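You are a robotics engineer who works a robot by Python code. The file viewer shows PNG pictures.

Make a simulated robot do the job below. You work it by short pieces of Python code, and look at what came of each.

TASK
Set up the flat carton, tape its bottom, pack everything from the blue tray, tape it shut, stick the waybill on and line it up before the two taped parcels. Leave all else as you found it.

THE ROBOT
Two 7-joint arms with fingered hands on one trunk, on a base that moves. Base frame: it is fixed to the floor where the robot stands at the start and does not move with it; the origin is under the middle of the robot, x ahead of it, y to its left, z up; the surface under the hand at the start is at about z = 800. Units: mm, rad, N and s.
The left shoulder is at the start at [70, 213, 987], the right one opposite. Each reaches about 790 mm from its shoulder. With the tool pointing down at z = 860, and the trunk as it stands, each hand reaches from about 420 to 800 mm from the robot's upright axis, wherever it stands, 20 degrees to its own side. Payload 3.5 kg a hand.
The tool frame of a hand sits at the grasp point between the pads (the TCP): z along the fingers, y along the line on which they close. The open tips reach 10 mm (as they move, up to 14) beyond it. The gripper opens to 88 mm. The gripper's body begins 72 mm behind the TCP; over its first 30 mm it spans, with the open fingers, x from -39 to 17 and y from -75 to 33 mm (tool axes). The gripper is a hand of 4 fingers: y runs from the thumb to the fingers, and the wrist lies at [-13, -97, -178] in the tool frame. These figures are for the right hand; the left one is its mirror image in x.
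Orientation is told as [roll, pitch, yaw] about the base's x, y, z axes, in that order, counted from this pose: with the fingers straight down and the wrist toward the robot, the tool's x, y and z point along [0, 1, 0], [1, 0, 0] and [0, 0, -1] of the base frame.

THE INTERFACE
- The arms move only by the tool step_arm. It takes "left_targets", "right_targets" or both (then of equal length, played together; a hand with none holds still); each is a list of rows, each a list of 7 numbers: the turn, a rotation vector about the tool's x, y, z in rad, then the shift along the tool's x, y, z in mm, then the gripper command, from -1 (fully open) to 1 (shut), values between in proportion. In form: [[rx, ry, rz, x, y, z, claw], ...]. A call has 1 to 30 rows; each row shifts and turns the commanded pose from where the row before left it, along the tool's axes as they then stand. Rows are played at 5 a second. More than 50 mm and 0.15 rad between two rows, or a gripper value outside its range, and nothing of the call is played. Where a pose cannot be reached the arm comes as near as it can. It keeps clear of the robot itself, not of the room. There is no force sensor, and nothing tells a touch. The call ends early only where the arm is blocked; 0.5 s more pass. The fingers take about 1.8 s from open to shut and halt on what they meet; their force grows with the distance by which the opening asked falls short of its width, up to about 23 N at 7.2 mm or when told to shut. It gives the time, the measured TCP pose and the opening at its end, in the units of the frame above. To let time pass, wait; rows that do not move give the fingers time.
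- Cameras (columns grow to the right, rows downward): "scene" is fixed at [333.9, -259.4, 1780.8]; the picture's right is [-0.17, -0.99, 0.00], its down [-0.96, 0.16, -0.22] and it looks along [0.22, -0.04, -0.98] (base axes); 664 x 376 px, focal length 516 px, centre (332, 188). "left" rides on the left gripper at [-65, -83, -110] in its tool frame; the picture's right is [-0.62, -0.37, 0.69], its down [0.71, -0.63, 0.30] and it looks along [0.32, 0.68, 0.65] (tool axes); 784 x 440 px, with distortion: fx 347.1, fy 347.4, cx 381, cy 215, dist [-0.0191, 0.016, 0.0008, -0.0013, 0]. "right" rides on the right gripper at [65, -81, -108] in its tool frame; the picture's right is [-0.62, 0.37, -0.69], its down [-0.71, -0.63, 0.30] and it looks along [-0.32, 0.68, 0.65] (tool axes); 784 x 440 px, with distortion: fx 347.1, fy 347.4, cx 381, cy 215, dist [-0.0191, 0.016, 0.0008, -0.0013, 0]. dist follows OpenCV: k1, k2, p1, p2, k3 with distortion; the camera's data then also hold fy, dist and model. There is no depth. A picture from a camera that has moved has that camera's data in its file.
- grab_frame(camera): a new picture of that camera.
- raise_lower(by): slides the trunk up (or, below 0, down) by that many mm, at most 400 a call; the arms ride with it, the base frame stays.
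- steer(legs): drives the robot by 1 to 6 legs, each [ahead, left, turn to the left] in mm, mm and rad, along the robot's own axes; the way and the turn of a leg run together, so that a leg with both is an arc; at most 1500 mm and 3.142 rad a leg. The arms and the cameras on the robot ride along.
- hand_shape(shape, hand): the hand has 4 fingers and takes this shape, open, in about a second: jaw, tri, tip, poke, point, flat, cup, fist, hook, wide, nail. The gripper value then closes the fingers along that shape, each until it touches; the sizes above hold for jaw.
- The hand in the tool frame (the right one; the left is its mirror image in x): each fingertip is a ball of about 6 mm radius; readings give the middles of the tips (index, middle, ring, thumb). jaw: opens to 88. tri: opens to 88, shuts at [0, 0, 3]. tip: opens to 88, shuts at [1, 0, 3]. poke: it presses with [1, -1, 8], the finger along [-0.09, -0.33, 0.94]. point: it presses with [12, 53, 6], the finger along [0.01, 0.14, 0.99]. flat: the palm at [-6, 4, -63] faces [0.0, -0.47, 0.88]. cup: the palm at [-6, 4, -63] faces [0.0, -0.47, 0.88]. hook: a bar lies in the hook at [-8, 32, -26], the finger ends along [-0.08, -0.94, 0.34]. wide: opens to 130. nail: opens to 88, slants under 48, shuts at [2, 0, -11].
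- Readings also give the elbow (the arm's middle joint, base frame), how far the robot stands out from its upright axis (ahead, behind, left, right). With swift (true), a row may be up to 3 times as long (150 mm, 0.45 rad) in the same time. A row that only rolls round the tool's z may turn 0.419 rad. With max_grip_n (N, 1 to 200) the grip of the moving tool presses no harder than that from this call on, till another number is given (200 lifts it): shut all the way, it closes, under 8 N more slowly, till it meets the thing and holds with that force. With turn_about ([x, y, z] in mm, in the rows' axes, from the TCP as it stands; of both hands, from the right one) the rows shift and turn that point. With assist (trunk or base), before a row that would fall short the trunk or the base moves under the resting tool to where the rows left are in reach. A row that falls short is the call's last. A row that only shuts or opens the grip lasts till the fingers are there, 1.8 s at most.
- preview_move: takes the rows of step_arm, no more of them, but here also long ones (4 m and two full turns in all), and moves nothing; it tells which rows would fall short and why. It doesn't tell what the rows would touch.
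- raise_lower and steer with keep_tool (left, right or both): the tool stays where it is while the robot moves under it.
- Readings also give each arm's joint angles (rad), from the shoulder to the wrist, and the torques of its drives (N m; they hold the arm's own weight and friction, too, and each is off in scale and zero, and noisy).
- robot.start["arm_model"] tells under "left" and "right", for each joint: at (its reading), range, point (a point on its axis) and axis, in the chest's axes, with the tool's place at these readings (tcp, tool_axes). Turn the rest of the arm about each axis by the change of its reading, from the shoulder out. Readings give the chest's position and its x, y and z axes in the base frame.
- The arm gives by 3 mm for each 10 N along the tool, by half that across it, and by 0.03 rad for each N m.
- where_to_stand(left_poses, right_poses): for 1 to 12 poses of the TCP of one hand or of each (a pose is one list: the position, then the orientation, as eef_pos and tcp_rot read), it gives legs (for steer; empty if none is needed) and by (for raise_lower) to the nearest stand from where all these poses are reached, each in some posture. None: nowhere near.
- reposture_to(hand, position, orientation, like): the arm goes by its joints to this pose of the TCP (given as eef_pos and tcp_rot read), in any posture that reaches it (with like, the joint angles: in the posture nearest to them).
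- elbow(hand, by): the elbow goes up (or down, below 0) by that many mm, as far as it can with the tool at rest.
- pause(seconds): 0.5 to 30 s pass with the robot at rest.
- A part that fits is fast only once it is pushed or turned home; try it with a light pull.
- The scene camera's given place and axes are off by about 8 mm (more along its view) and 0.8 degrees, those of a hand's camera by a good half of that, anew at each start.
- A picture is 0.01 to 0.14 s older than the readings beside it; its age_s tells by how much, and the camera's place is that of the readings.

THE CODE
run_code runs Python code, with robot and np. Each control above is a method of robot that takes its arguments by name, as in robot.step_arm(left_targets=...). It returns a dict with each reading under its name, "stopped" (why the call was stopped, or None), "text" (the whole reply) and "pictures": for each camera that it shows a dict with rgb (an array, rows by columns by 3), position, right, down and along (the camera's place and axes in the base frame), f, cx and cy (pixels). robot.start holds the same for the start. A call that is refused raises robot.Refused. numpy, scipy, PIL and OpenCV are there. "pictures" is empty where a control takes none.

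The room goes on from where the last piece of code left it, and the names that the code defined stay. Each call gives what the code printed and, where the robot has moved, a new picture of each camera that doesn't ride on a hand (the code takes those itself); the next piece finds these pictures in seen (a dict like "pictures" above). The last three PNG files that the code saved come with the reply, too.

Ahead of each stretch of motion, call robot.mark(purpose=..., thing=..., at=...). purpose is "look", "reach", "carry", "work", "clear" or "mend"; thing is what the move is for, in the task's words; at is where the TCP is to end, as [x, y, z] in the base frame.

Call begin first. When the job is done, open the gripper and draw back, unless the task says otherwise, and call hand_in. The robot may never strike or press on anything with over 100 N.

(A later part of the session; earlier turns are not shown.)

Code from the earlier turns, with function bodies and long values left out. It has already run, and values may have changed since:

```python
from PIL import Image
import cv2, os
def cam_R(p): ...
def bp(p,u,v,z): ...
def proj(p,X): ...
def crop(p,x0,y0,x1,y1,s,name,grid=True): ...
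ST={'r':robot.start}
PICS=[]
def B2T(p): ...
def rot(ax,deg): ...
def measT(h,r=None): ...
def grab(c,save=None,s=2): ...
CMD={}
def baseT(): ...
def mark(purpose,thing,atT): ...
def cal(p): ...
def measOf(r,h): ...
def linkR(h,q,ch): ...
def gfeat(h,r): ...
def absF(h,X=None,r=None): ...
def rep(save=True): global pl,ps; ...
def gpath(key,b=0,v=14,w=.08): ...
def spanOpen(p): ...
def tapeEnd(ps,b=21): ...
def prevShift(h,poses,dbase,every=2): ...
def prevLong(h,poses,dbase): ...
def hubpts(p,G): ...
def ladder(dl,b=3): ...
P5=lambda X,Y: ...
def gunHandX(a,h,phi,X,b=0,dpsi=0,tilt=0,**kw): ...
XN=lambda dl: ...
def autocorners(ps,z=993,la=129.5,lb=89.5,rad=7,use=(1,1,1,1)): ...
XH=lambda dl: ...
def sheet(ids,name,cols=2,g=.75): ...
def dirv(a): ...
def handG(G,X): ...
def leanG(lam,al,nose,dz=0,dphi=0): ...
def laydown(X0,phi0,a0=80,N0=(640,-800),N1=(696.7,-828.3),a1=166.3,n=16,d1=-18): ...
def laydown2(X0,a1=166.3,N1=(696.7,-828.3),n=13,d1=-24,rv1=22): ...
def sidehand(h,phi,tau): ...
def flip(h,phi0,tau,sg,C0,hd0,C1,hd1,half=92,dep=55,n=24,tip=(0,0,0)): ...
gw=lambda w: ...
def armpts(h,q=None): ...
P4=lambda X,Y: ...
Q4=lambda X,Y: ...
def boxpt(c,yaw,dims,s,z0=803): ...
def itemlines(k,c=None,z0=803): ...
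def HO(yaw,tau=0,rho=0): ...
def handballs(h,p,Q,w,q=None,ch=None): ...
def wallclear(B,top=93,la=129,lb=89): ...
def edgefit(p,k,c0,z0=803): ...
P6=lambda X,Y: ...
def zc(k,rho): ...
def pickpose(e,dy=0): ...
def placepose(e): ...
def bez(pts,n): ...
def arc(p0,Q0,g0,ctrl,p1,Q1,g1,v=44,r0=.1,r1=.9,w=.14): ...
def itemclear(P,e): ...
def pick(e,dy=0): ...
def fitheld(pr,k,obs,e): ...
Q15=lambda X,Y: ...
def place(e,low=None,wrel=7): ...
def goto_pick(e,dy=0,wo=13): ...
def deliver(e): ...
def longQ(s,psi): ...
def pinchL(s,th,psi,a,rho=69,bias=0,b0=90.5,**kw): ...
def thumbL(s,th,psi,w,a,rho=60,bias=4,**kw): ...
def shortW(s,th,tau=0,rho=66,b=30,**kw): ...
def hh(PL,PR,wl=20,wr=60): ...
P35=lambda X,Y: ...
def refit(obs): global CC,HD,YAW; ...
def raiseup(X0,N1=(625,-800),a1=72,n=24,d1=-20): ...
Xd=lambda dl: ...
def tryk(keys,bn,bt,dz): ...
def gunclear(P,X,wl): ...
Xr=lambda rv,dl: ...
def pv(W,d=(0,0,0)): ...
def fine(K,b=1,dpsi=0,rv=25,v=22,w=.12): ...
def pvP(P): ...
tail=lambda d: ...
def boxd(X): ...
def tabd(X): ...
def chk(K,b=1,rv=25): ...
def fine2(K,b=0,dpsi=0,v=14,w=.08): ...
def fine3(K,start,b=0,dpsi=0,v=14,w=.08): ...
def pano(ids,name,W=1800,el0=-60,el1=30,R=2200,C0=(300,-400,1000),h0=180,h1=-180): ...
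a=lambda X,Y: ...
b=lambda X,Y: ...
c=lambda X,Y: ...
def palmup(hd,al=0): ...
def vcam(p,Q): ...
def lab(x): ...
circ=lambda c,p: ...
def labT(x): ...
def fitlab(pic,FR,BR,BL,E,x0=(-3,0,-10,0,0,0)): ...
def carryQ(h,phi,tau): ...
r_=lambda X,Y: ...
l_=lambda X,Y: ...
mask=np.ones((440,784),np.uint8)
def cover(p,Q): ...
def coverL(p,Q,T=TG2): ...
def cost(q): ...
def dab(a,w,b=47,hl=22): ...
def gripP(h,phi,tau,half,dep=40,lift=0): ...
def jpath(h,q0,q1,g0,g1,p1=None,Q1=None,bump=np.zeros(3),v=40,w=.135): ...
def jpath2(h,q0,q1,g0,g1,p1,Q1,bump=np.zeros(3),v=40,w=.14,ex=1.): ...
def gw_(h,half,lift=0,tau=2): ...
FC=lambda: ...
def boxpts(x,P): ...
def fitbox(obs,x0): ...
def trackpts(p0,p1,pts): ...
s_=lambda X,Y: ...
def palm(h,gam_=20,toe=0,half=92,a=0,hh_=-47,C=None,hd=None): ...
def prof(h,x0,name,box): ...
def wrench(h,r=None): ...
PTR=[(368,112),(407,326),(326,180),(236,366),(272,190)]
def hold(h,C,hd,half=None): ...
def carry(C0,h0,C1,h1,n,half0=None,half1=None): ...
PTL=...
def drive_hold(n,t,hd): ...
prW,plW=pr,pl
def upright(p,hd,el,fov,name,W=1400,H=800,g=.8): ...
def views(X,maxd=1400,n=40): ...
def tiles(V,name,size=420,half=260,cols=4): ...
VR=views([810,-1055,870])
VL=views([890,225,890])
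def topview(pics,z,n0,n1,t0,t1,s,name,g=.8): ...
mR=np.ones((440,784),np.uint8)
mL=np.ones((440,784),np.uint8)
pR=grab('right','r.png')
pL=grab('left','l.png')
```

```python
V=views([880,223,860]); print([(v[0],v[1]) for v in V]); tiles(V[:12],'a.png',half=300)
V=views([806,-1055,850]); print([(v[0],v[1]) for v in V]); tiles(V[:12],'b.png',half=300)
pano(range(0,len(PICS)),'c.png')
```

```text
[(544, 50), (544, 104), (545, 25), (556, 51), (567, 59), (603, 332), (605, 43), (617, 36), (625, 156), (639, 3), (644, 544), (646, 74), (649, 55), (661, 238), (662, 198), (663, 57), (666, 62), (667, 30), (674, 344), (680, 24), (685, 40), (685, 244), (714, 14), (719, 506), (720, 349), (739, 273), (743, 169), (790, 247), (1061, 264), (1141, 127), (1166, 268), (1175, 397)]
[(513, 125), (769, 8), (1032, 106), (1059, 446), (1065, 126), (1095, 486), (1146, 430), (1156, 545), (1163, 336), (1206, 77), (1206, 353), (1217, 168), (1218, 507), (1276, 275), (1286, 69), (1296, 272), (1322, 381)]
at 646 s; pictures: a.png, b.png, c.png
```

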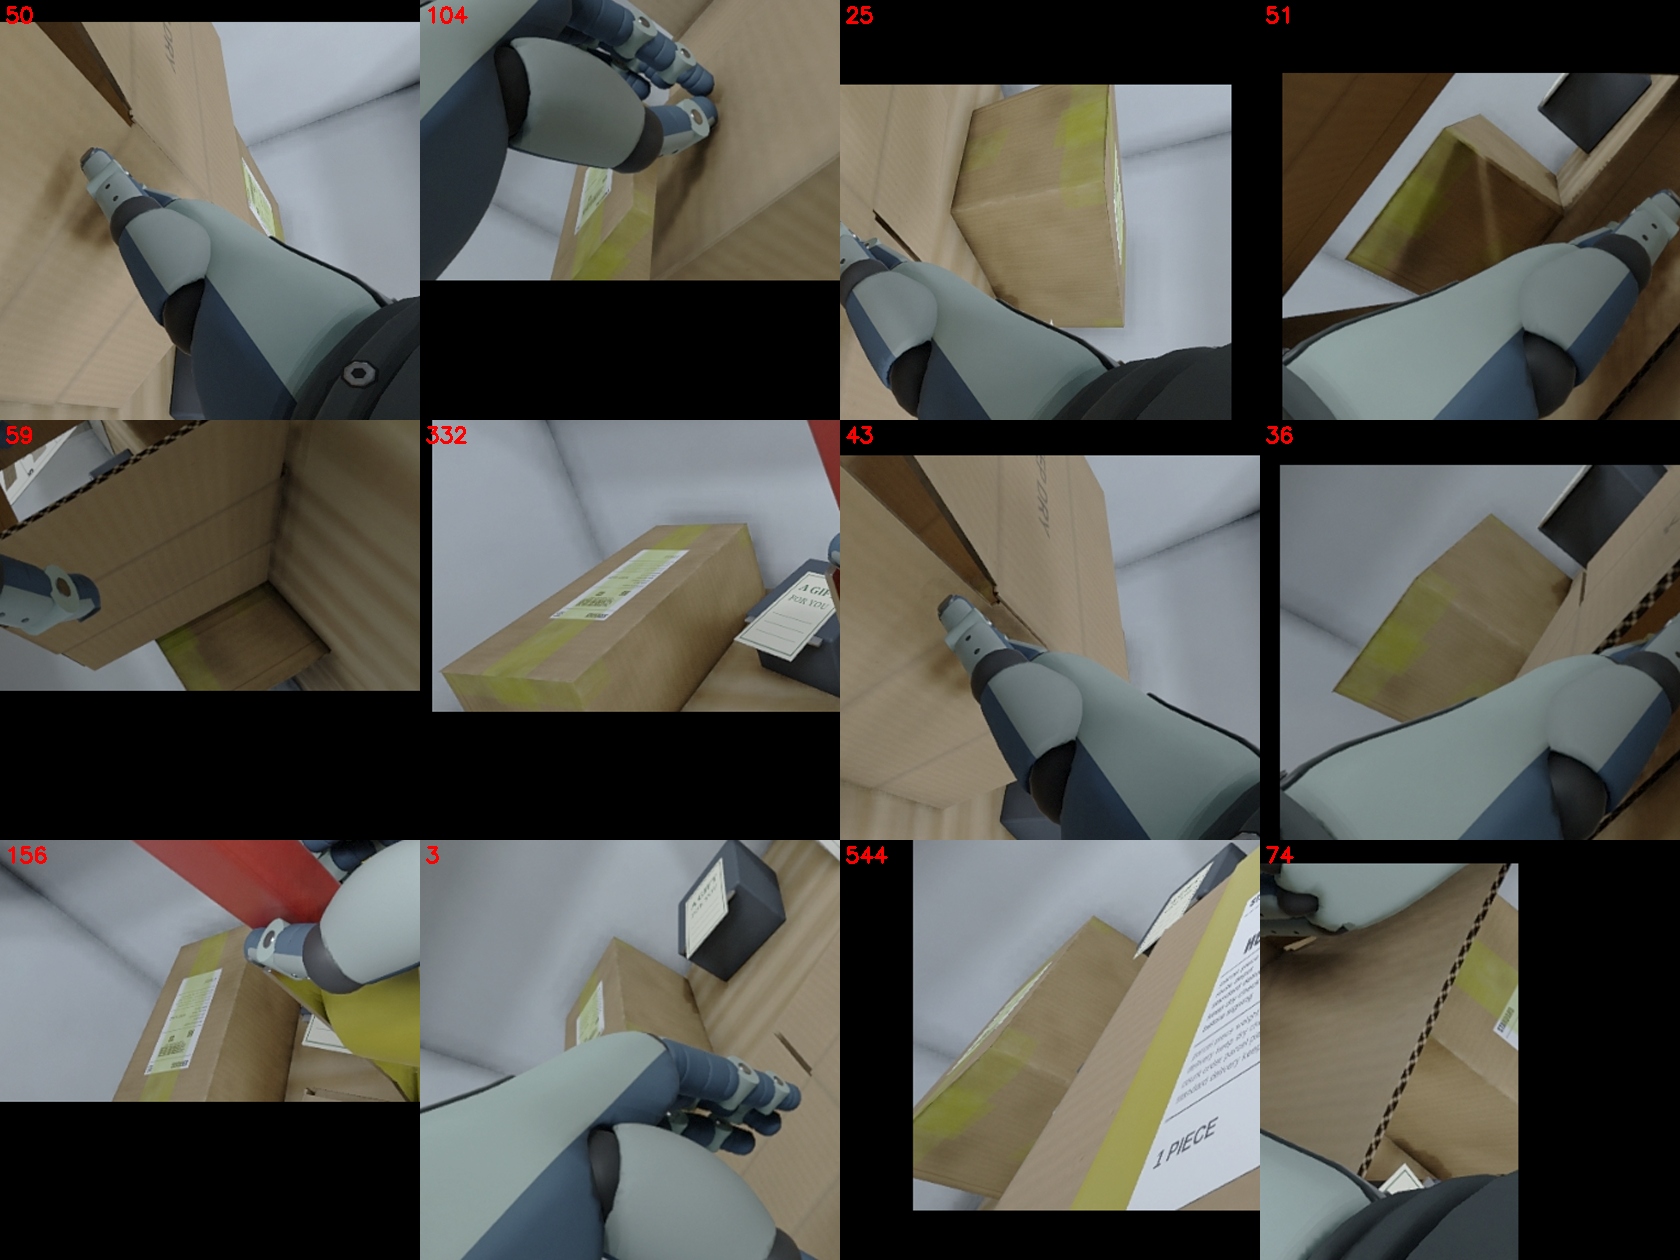

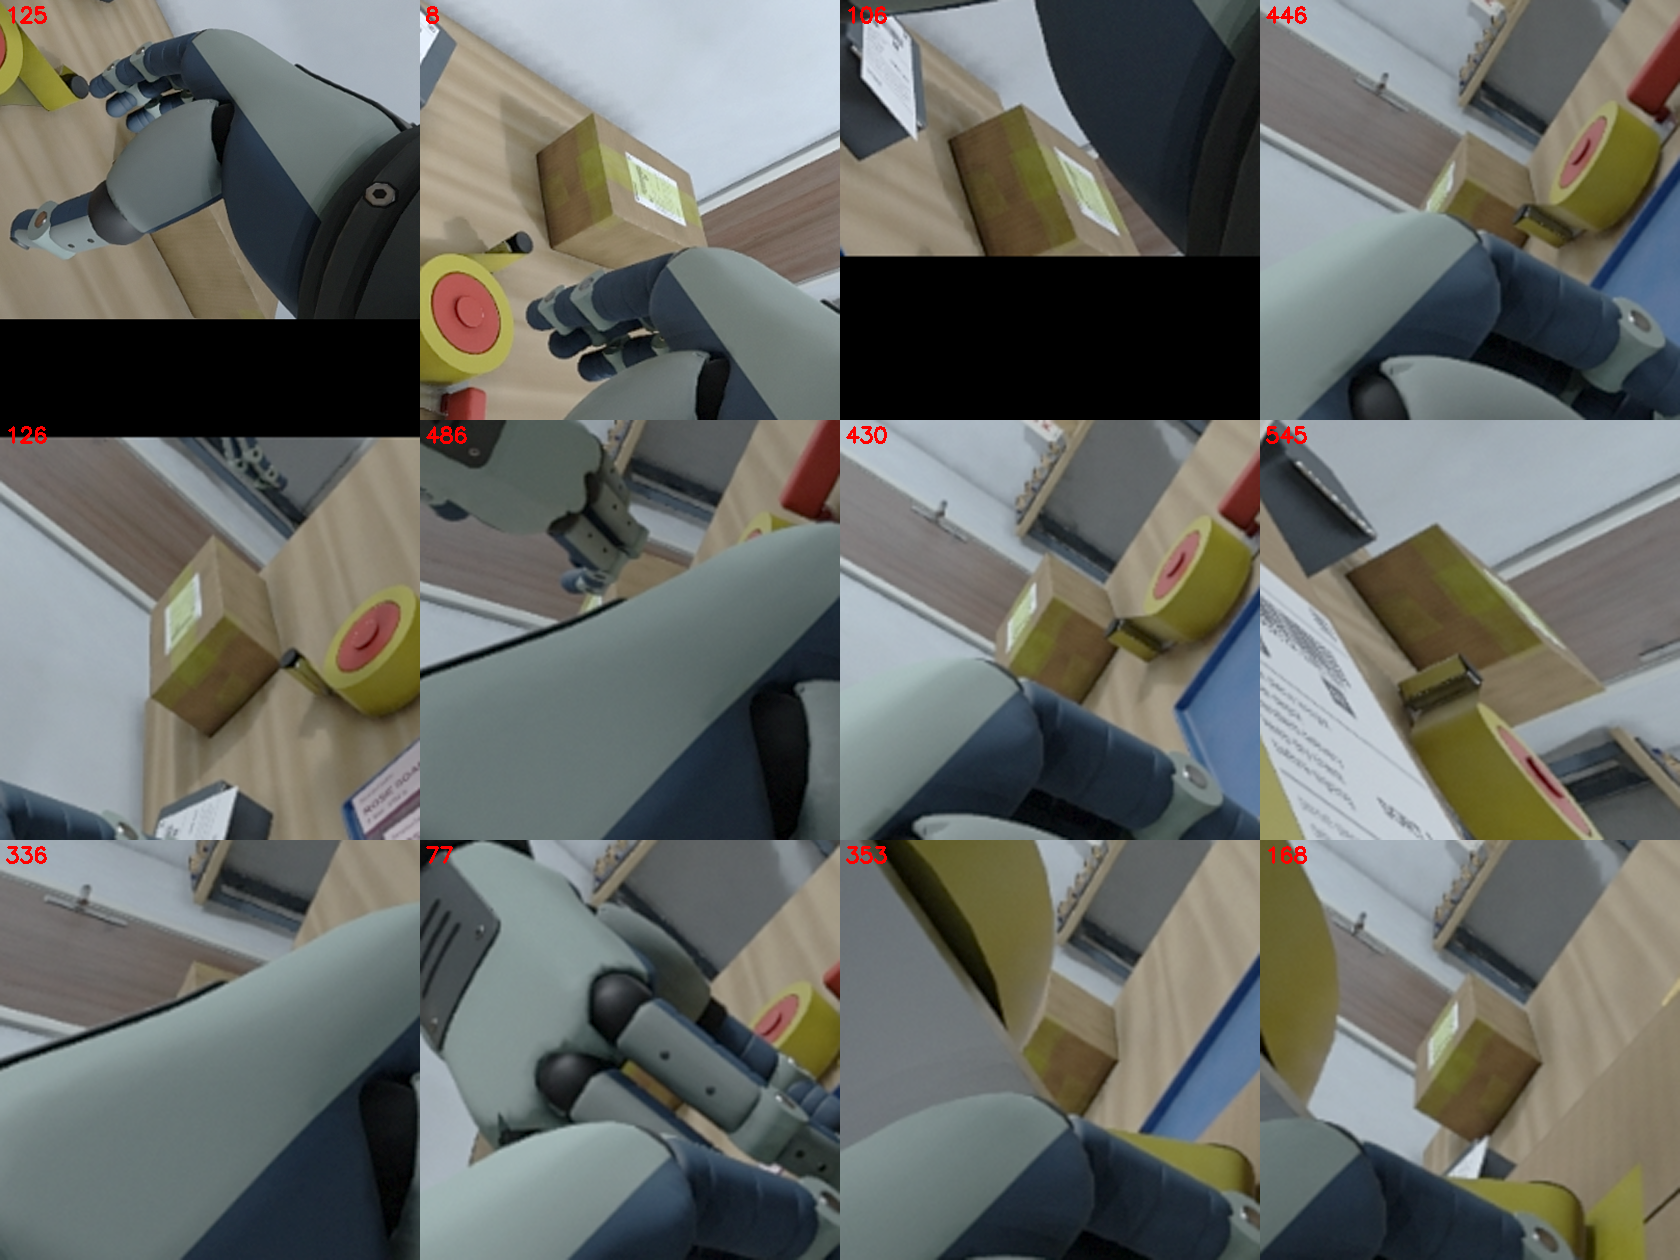

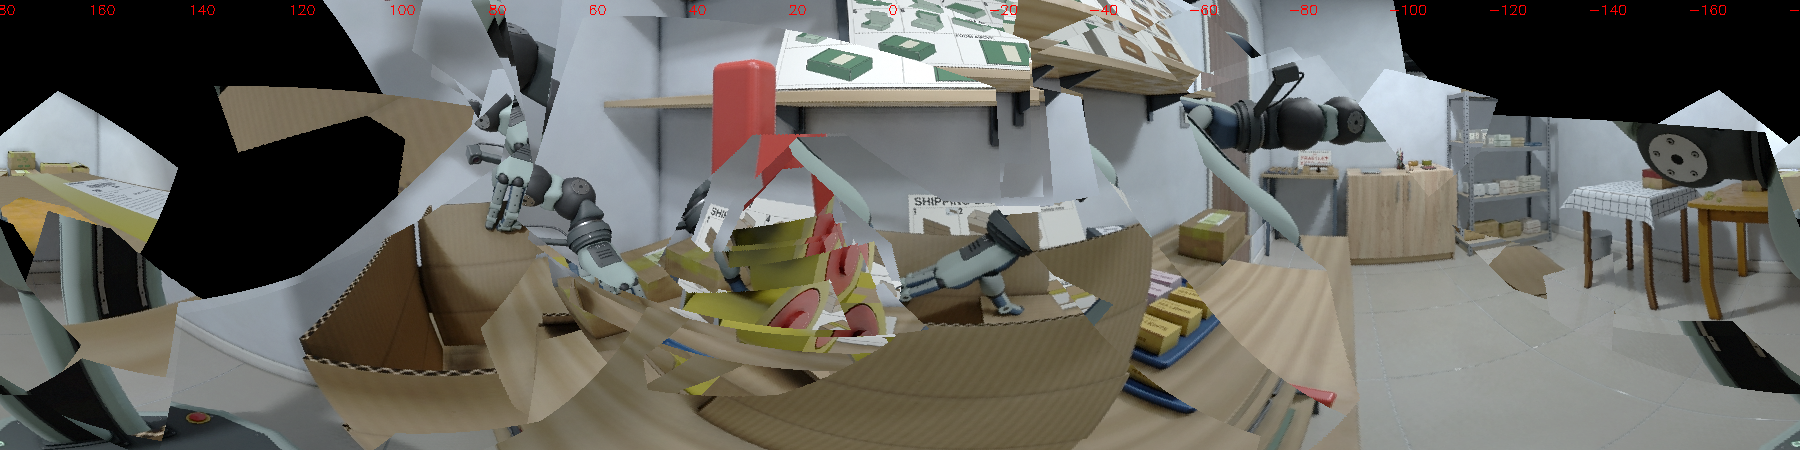

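```python
crop(PICS[0],0,0,664,376,2,'a.png'); print(PICS[0]['cam'])
crop(PICS[8],0,0,784,440,2,'b.png'); crop(PICS[126],0,0,784,440,2,'c.png')
```

```text
scene
at 646 s; pictures: a.png, b.png, c.png
```

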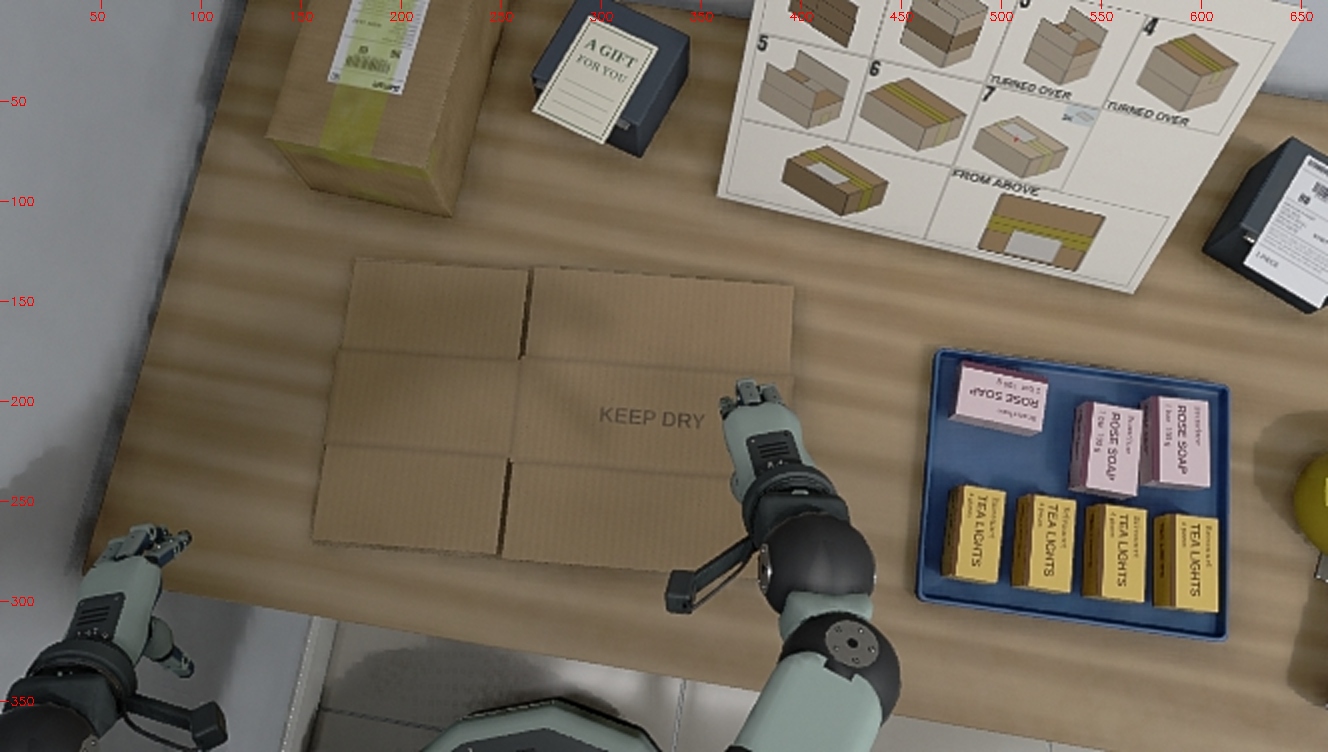

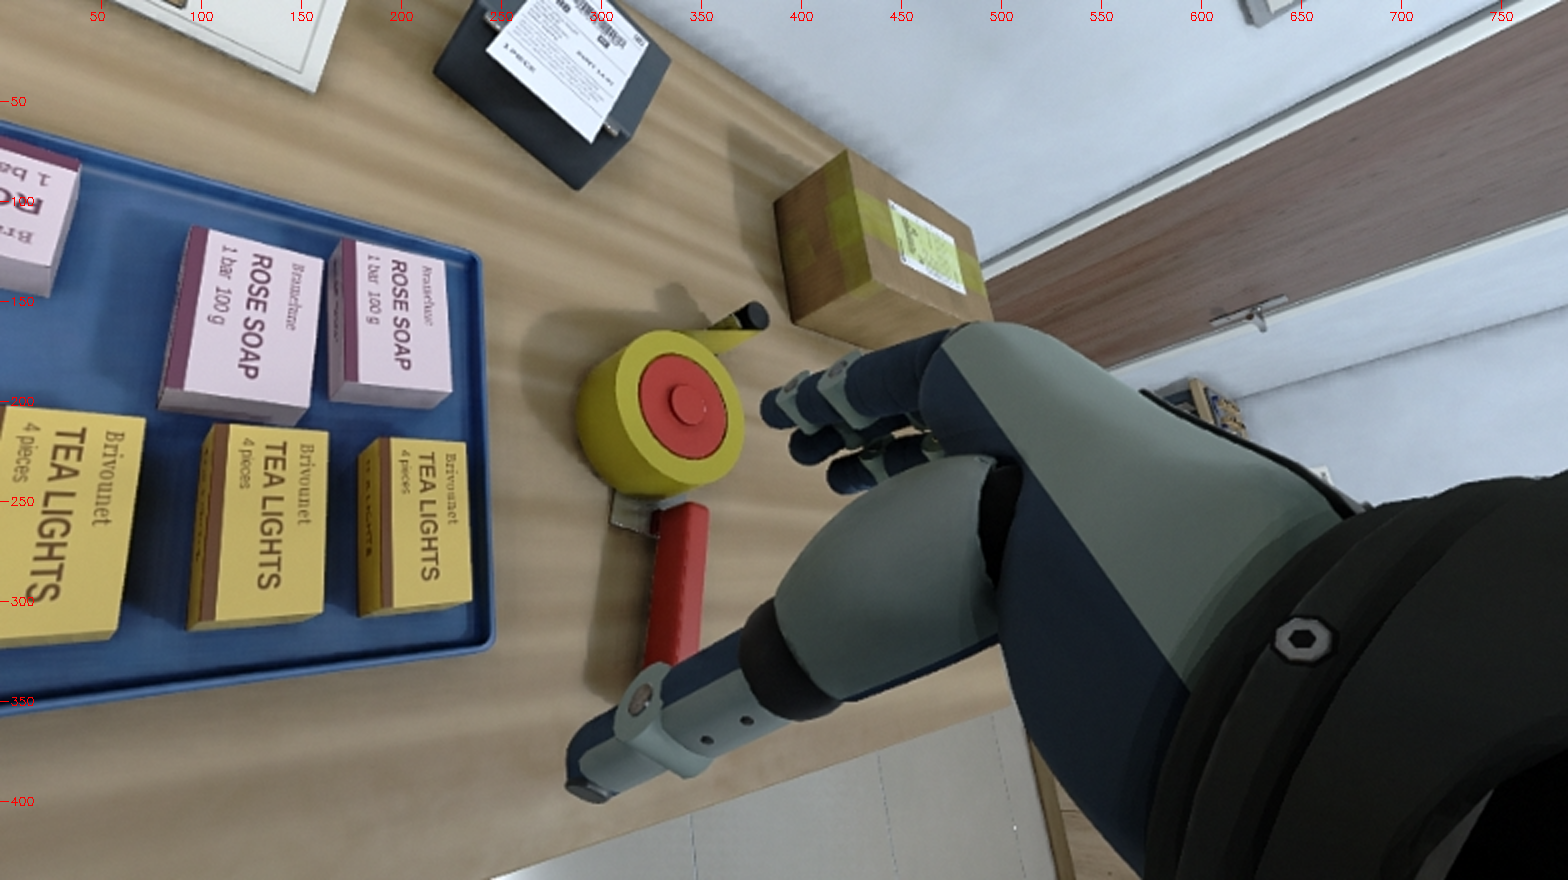

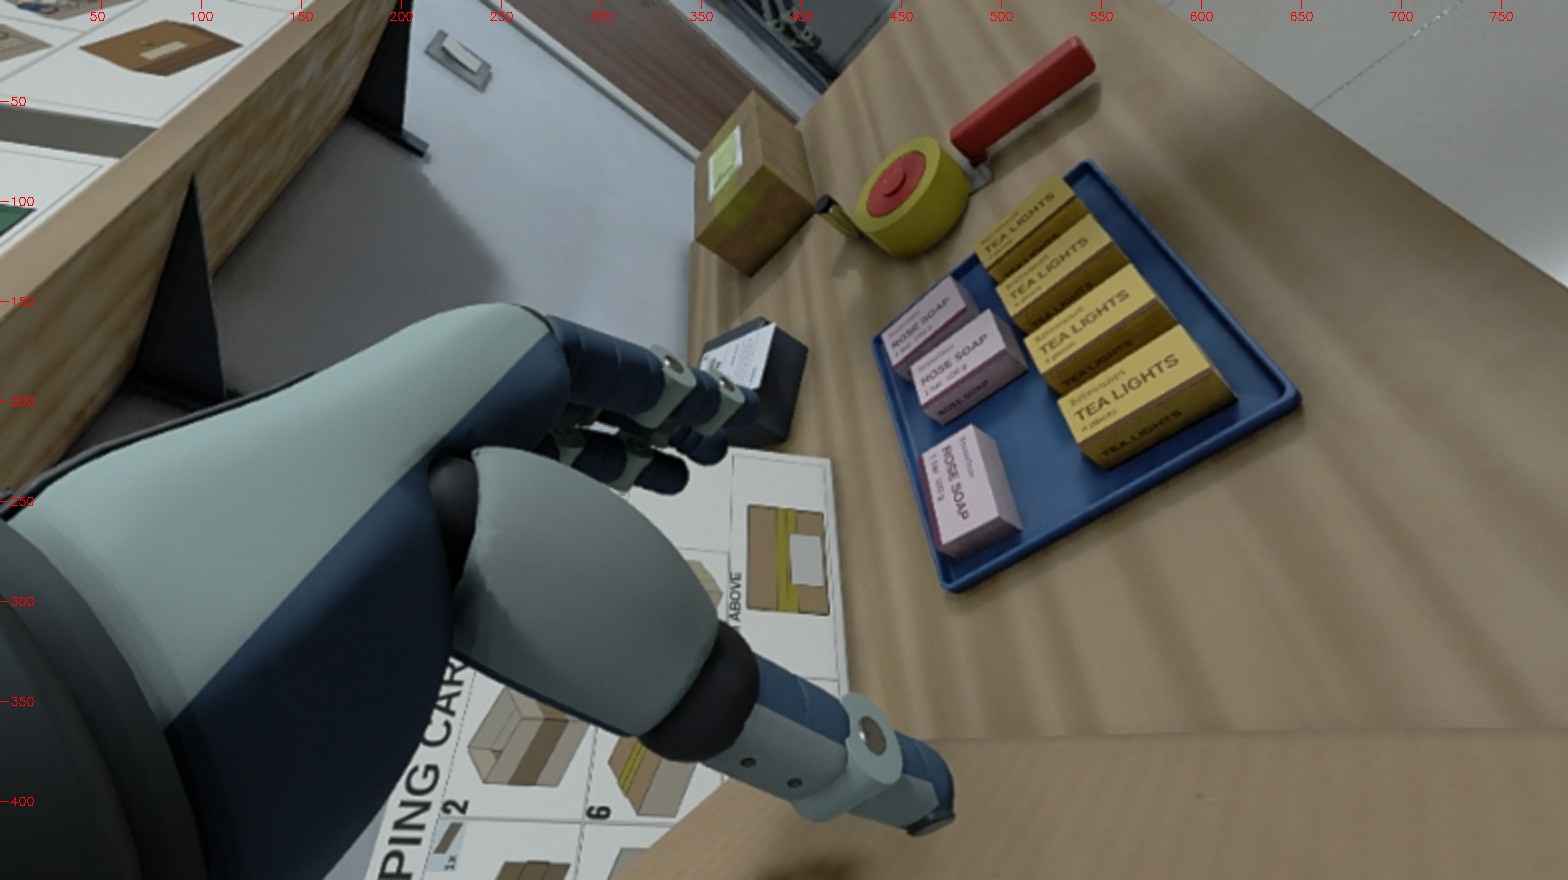

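```python
p8=cal(PICS[8]); p126=cal(PICS[126]); p0=cal(PICS[0])
for nm,p,pts in [('8 bl,fl,wall,wall',p8,[(387,101.5),(395.5,161),(345,17),(420,73)]),('126 bl,fl,fr,wall,wall,end,end',p126,[(375,138),(408,106),(399,62.5),(346,130),(344,170),(402,58),(432,20)]),('scene',p0,[(156,94),(226,108),(42,287),(120,12)])]:
    print(nm,[np.round(bp(p,u,v,800)).tolist() for u,v in pts])
crop(PICS[8],360,50,520,190,8,'a.png'); crop(PICS[126],320,20,450,160,8,'b.png'); crop(PICS[332],0,0,784,440,2,'c.png')
```

```text
8 bl,fl,wall,wall [[875.0, -935.0, 800.0], [740.0, -932.0, 800.0], [1038.0, -846.0, 800.0], [1016.0, -1079.0, 800.0]]
126 bl,fl,fr,wall,wall,end,end [[874.0, -932.0, 800.0], [742.0, -928.0, 800.0], [739.0, -1185.0, 800.0], [1010.0, -1131.0, 800.0], [1018.0, -927.0, 800.0], [724.0, -1192.0, 800.0], [592.0, -1217.0, 800.0]]
scene [[770.0, 292.0, 800.0], [762.0, 145.0, 800.0], [362.0, 410.0, 800.0], [940.0, 411.0, 800.0]]
at 646 s; pictures: a.png, b.png, c.png
```

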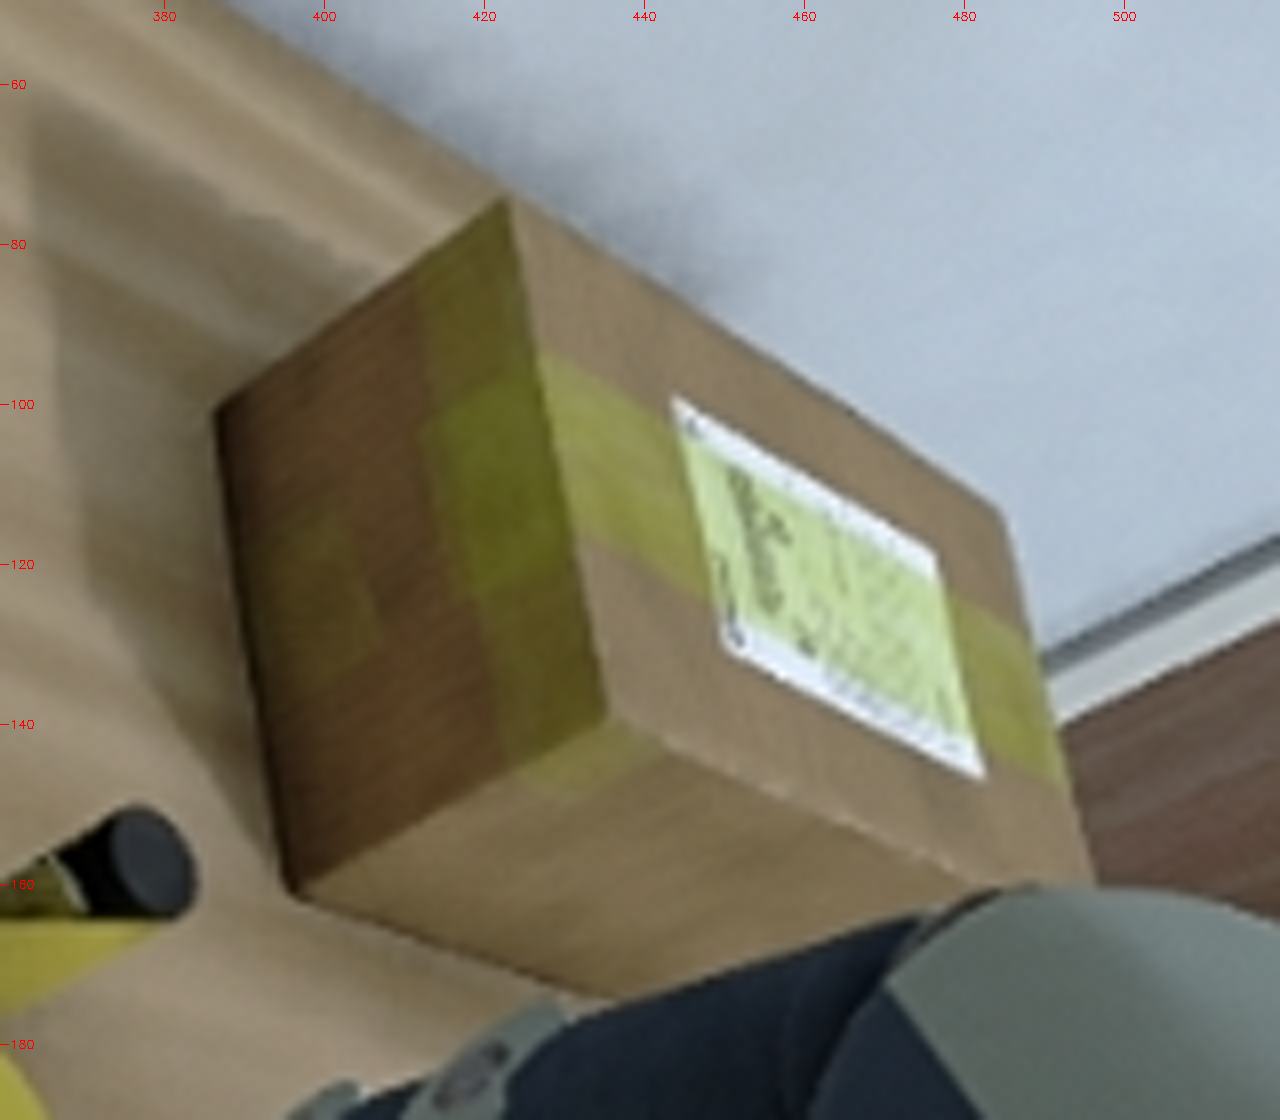

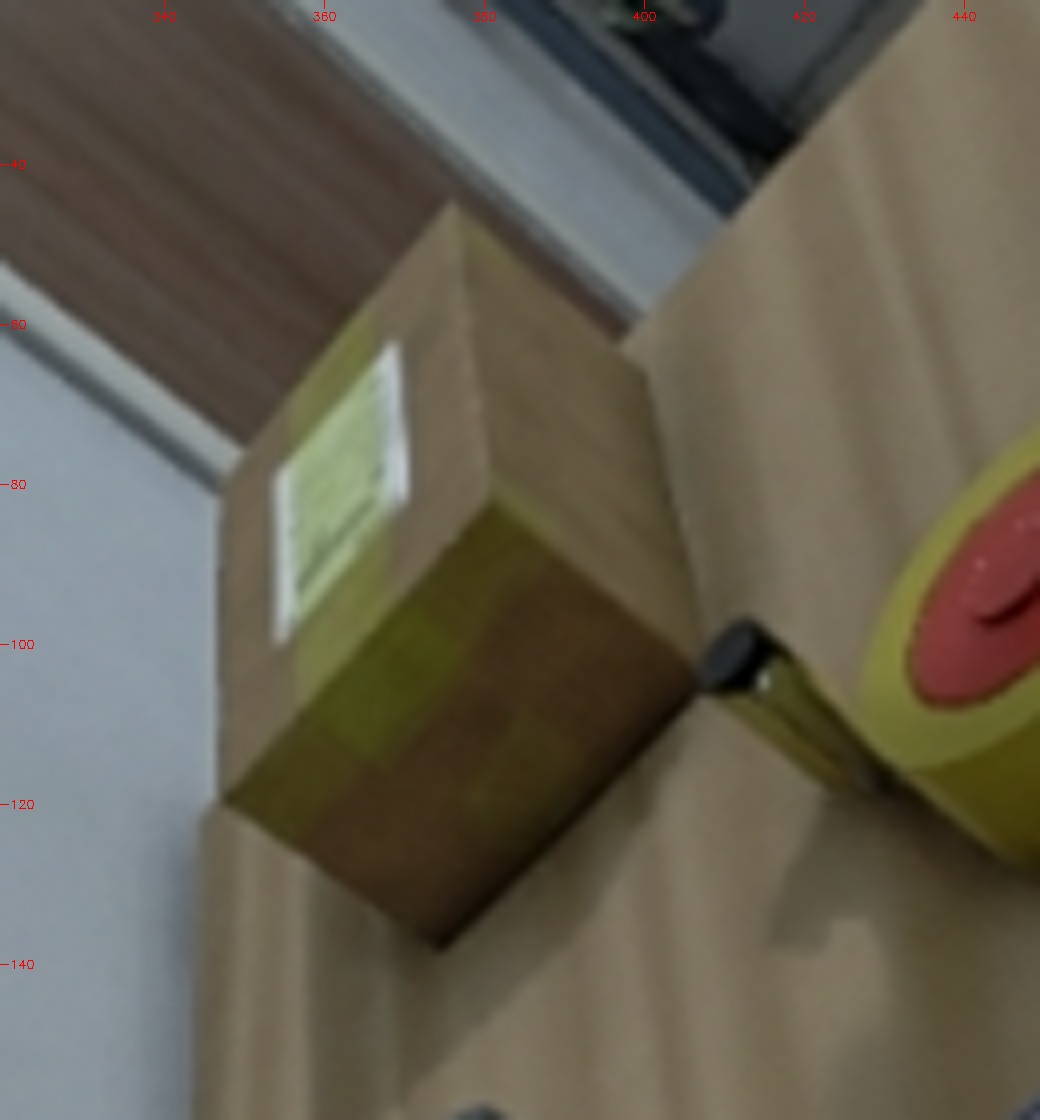

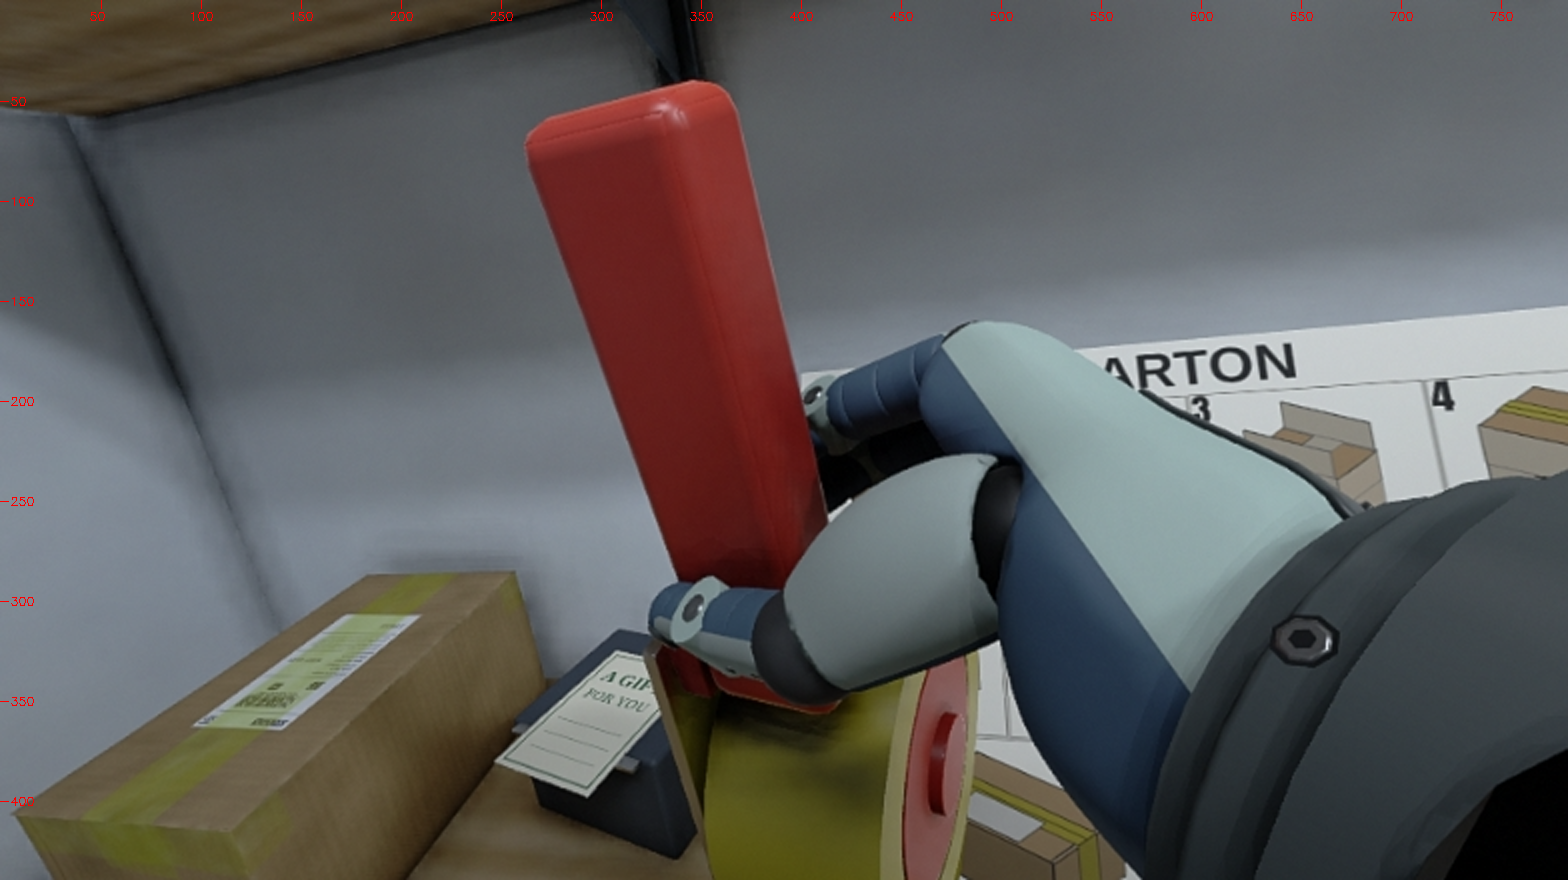

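```python
V=views([-300,-2750,950],maxd=3600); print([(v[0],v[1],v[2]) for v in V]); tiles(V[:16],'a.png',half=900)
V=views([-1200,-2750,700],maxd=4000); print([(v[0],v[1],v[2]) for v in V]); tiles(V[:16],'b.png',half=1000)
```

```text
[(2386, 6, [610, 140]), (2452, 291, [755, 40]), (2680, 494, [258, 63]), (2926, 321, [378, 70]), (3007, 507, [715, 340])]
[(2885, 282, [765, 191]), (3056, 494, [373, 88])]
at 646 s; pictures: a.png, b.png
```

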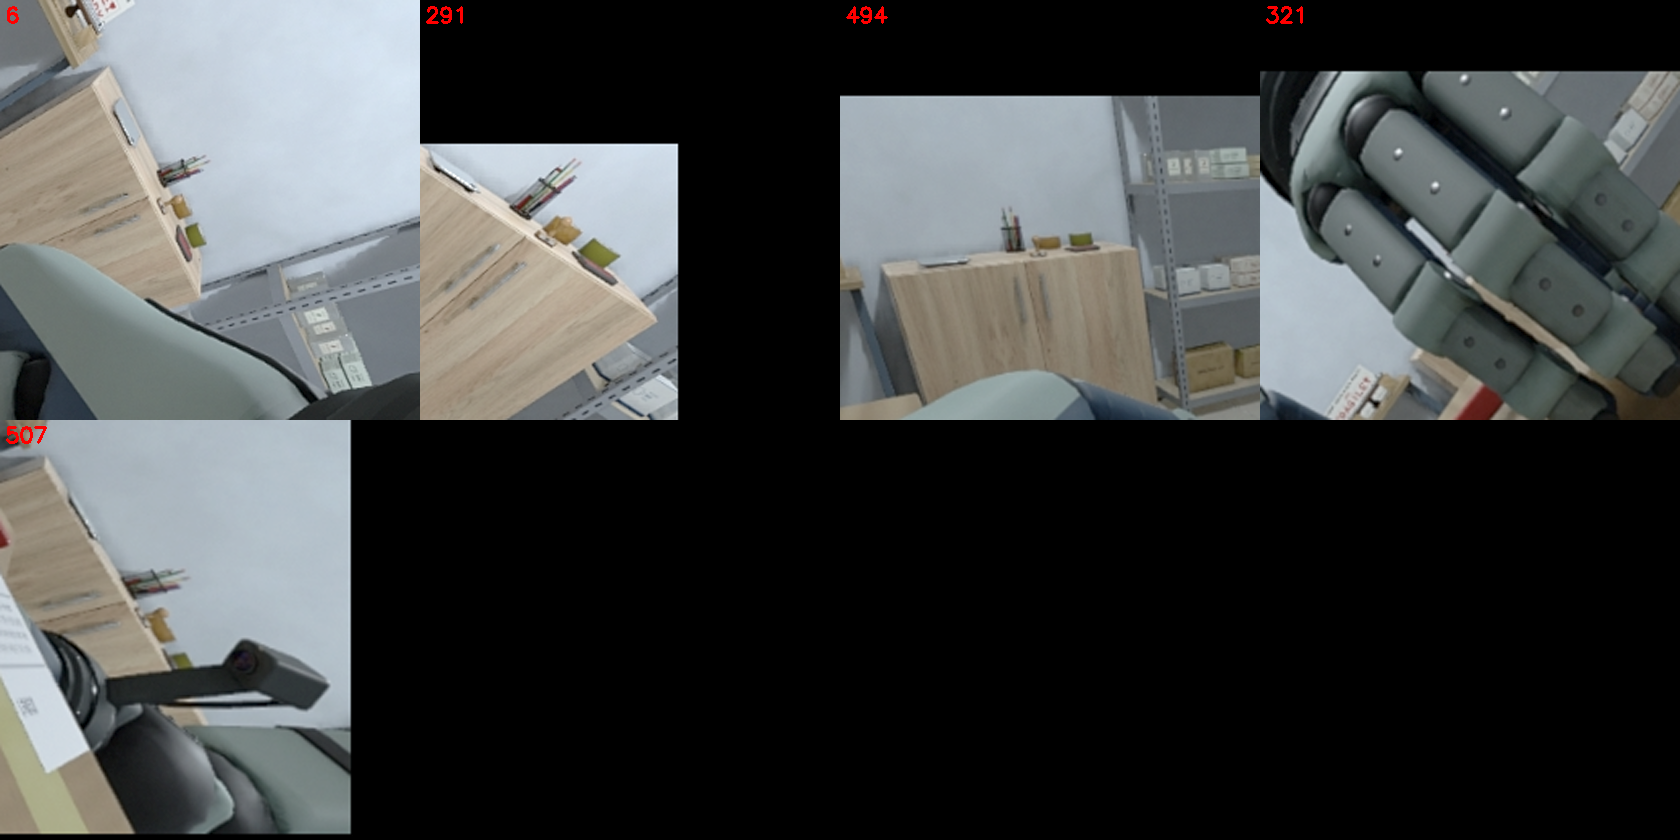

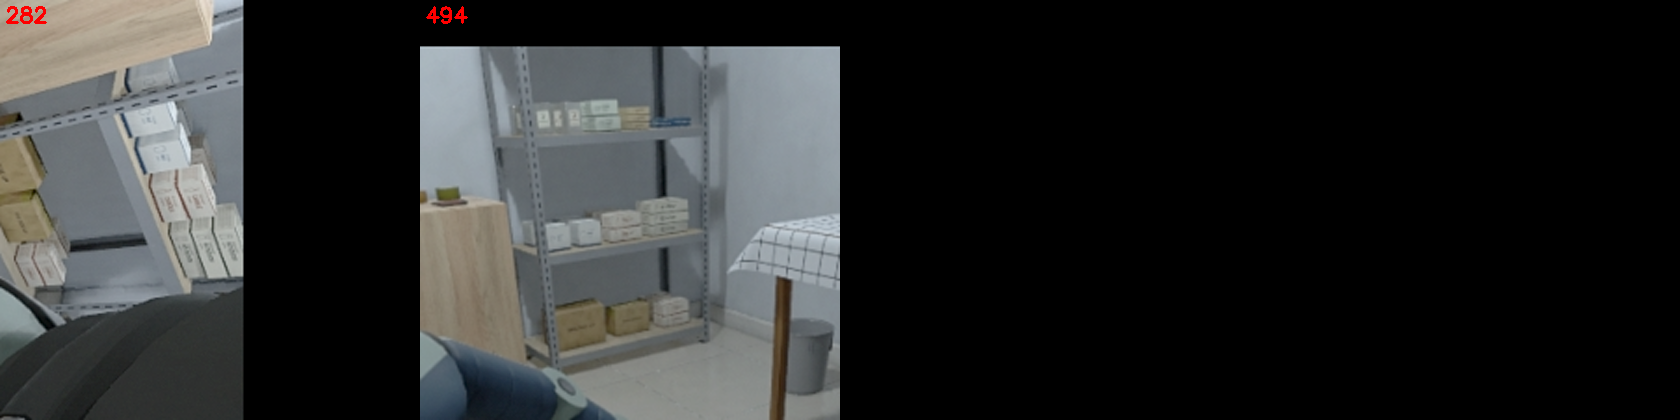

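```python
cR,cL=cal(pR),cal(pL); b0=baseT()
def moved(p,n,t,hd):
    D=rot('z',hd-np.degrees(b0[2])); q=dict(p)
    q['position']=np.array([n,t,0])+D@(np.array(p['position'])-[b0[0],b0[1],0])
    for k in('right','down','along'): q[k]=D@np.array(p[k])
    return q
def cover(p,m,X):
    Xc=(X-p['position'])@cam_R(p); zz=np.maximum(Xc[...,2],1e-3); x,y=Xc[...,0]/zz,Xc[...,1]/zz; u=381+347.1*x; v=215+347.4*y
    ok=(Xc[...,2]>1)&(u>0)&(u<783)&(v>0)&(v<439); return ok&(m[np.clip(v,0,439).astype(int),np.clip(u,0,783).astype(int)]>0)
import matplotlib
print(cR['position'],cL['position'])
def covmap(cands,z,name):
    ims=[]
    N,T_=np.meshgrid(np.arange(1020,-1950,-10),np.arange(428,-3020,-10),indexing='ij'); X=np.stack([N,T_,np.full(N.shape,z)],-1).astype(float)
    for c in cands:
        im=np.full((*N.shape,3),40,np.uint8); im[cover(moved(cR,*c),mR,X),0]=220; im[cover(moved(cL,*c),mL,X),1]=220
        f=lambda n,t:(int((428-t)/10),int((1020-n)/10))
        cv2.rectangle(im,f(1020,413),f(358,-1205),(255,255,255),1); cv2.rectangle(im,f(-1080,400),f(-1865,-900),(255,255,255),1); cv2.circle(im,f(c[0],c[1]),26,(0,128,255),1); cv2.putText(im,str(c),(5,14),0,.45,(255,255,255),1); ims.append(im)
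    while len(ims)%4: ims.append(ims[0]*0)
    Image.fromarray(np.vstack([np.hstack(ims[i:i+4]) for i in range(0,len(ims),4)])).save(name)
cands=[(-402,-350,184.6),(-400,-400,160),(-400,-450,140),(-400,-500,120),(-350,-550,100),(-300,-700,60),(-200,-900,20),(-100,-1050,0)]
covmap(cands,800,'a.png'); covmap(cands,100,'b.png')
```

```text
Traceback (most recent call last):
  File "code337", line 10, in <module>
    import matplotlib
ModuleNotFoundError: No module named 'matplotlib'
at 646 s; pictures: none, as the robot has not moved
```

```python
print(cR['position'],cL['position'])
def covmap(cands,z,name):
    ims=[]
    N,T_=np.meshgrid(np.arange(1020,-1950,-10),np.arange(428,-3020,-10),indexing='ij'); X=np.stack([N,T_,np.full(N.shape,z)],-1).astype(float)
    for c in cands:
        im=np.full((*N.shape,3),40,np.uint8); im[cover(moved(cR,*c),mR,X),0]=220; im[cover(moved(cL,*c),mL,X),1]=220
        f=lambda n,t:(int((428-t)/10),int((1020-n)/10))
        cv2.rectangle(im,f(1020,413),f(358,-1205),(255,255,255),1); cv2.rectangle(im,f(-1080,400),f(-1865,-900),(255,255,255),1); cv2.circle(im,f(c[0],c[1]),26,(0,128,255),1); cv2.putText(im,str(c),(5,14),0,.45,(255,255,255),1); ims.append(im)
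    while len(ims)%4: ims.append(ims[0]*0)
    Image.fromarray(np.vstack([np.hstack(ims[i:i+4]) for i in range(0,len(ims),4)])).save(name)
cands=[(-402,-350,184.6),(-400,-400,160),(-400,-450,140),(-400,-500,120),(-350,-550,100),(-300,-700,60),(-200,-900,20),(-100,-1050,0)]
covmap(cands,800,'a.png'); covmap(cands,100,'b.png')
```

```text
[-838.5 -277.6 1043.7] [-828.2 -491.9 1039.6]
at 646 s; pictures: a.png, b.png
```

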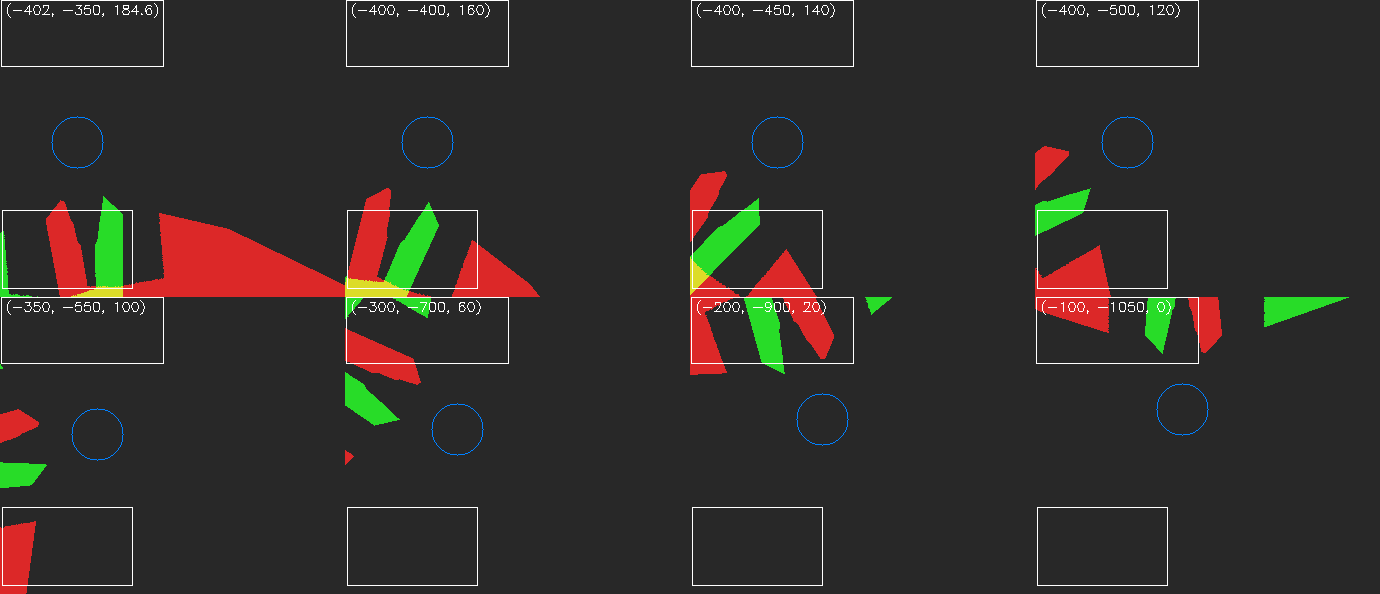

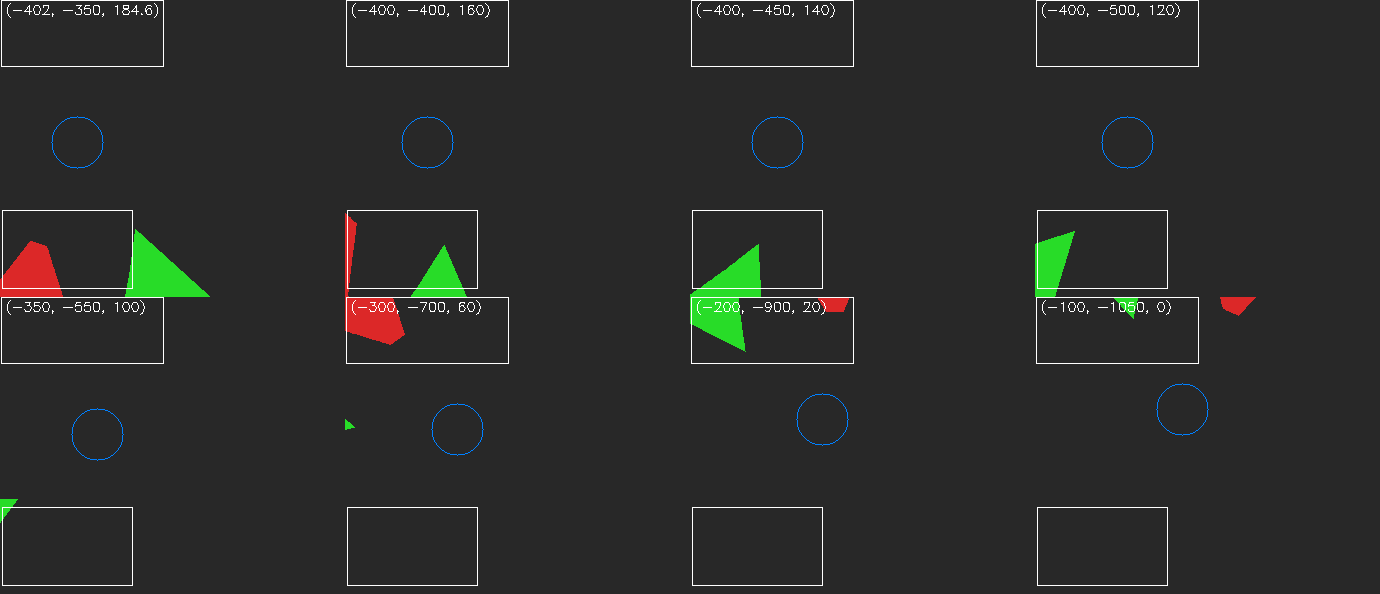

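```python
r=ST['r']; n0,t0,a0=baseT(); Db=rot('z',np.degrees(a0))
for h in('left','right'):
    print(h,'elbow in robot frame',Db.T@(B2T(r[h+'_elbow'])-[n0,t0,0]),'tcp',Db.T@(measT(h)[0]-[n0,t0,0]),'cmd',Db.T@(CMD[h][0]-[n0,t0,0]),r[h+'_joint angles'],r[h+'_joint torques'])
print(r['stands out'],r['chest position'])
```

```text
left elbow in robot frame [242.2 426.  979.8] tcp [541.5  45.6 951.6] cmd [544.   26.3 956.5] [0.969, 0.88, 1.782, 2.143, -0.199, 0.75, -0.358] [12.45, -9.85, 5.5, 9.92, -0.01, -4.52, -0.26]
right elbow in robot frame [ 248.4 -424.2 1002.3] tcp [542.9 -40.3 952.8] cmd [544.  -34.9 956.5] [1.089, 0.901, 1.646, 2.136, -0.223, 0.737, -0.293] [14.55, -7.66, 7.51, 14.61, -0.42, -5.63, -0.35]
[624.0, 265.0, 489.0, 490.0] [-494.9, -200.4, 1093.9]
at 646 s; pictures: none, as the robot has not moved
```

```python
pr_a,pl_a=pR,pL
mark('carry','the carton',[533,-1058,860])
drive_hold(-390,-500,147)
pR=grab('right','r.png'); pL=grab('left','l.png')
print(trackpts(pr_a,pR,PTR),trackpts(pl_a,pL,PTL))
```

```text
leg [-49.8 145. ] -0.6562002879236544
None []
left [-857.4 -225.5  951.7] rpy [-84.5  11.1 172.3] w 0.0 flat elb [-829.9 -706.8  979.6]  err [ -5.8 -12.8  -4.8] [-0.4 -0.2  1.5]
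right [-810.7 -155.1  951.3] rpy [ 84.3  11.  118.5] w 80.5 flat elb [-352.7   -8.3 1001.2]  err [ 6.   7.3 -5.2] [ 0.1 -0.5 -1.2]
t 649.5 base [-389.347, -500.792, 2.536] chest z 1094.4 stopped None
[(np.int64(-13), np.int64(31), 0.24), (np.int64(-26), np.int64(-31), 0.44), (np.int64(-1), np.int64(5), 0.4), (np.int64(11), np.int64(31), 0.44), (np.int64(-23), np.int64(-31), 0.38)] [(np.int64(31), np.int64(-14), 0.51), (np.int64(19), np.int64(-11), 0.41), (np.int64(12), np.int64(31), 0.52), (np.int64(13), np.int64(-1), 0.38)]
at 649 s; pictures: scene, r.png, l.png
```

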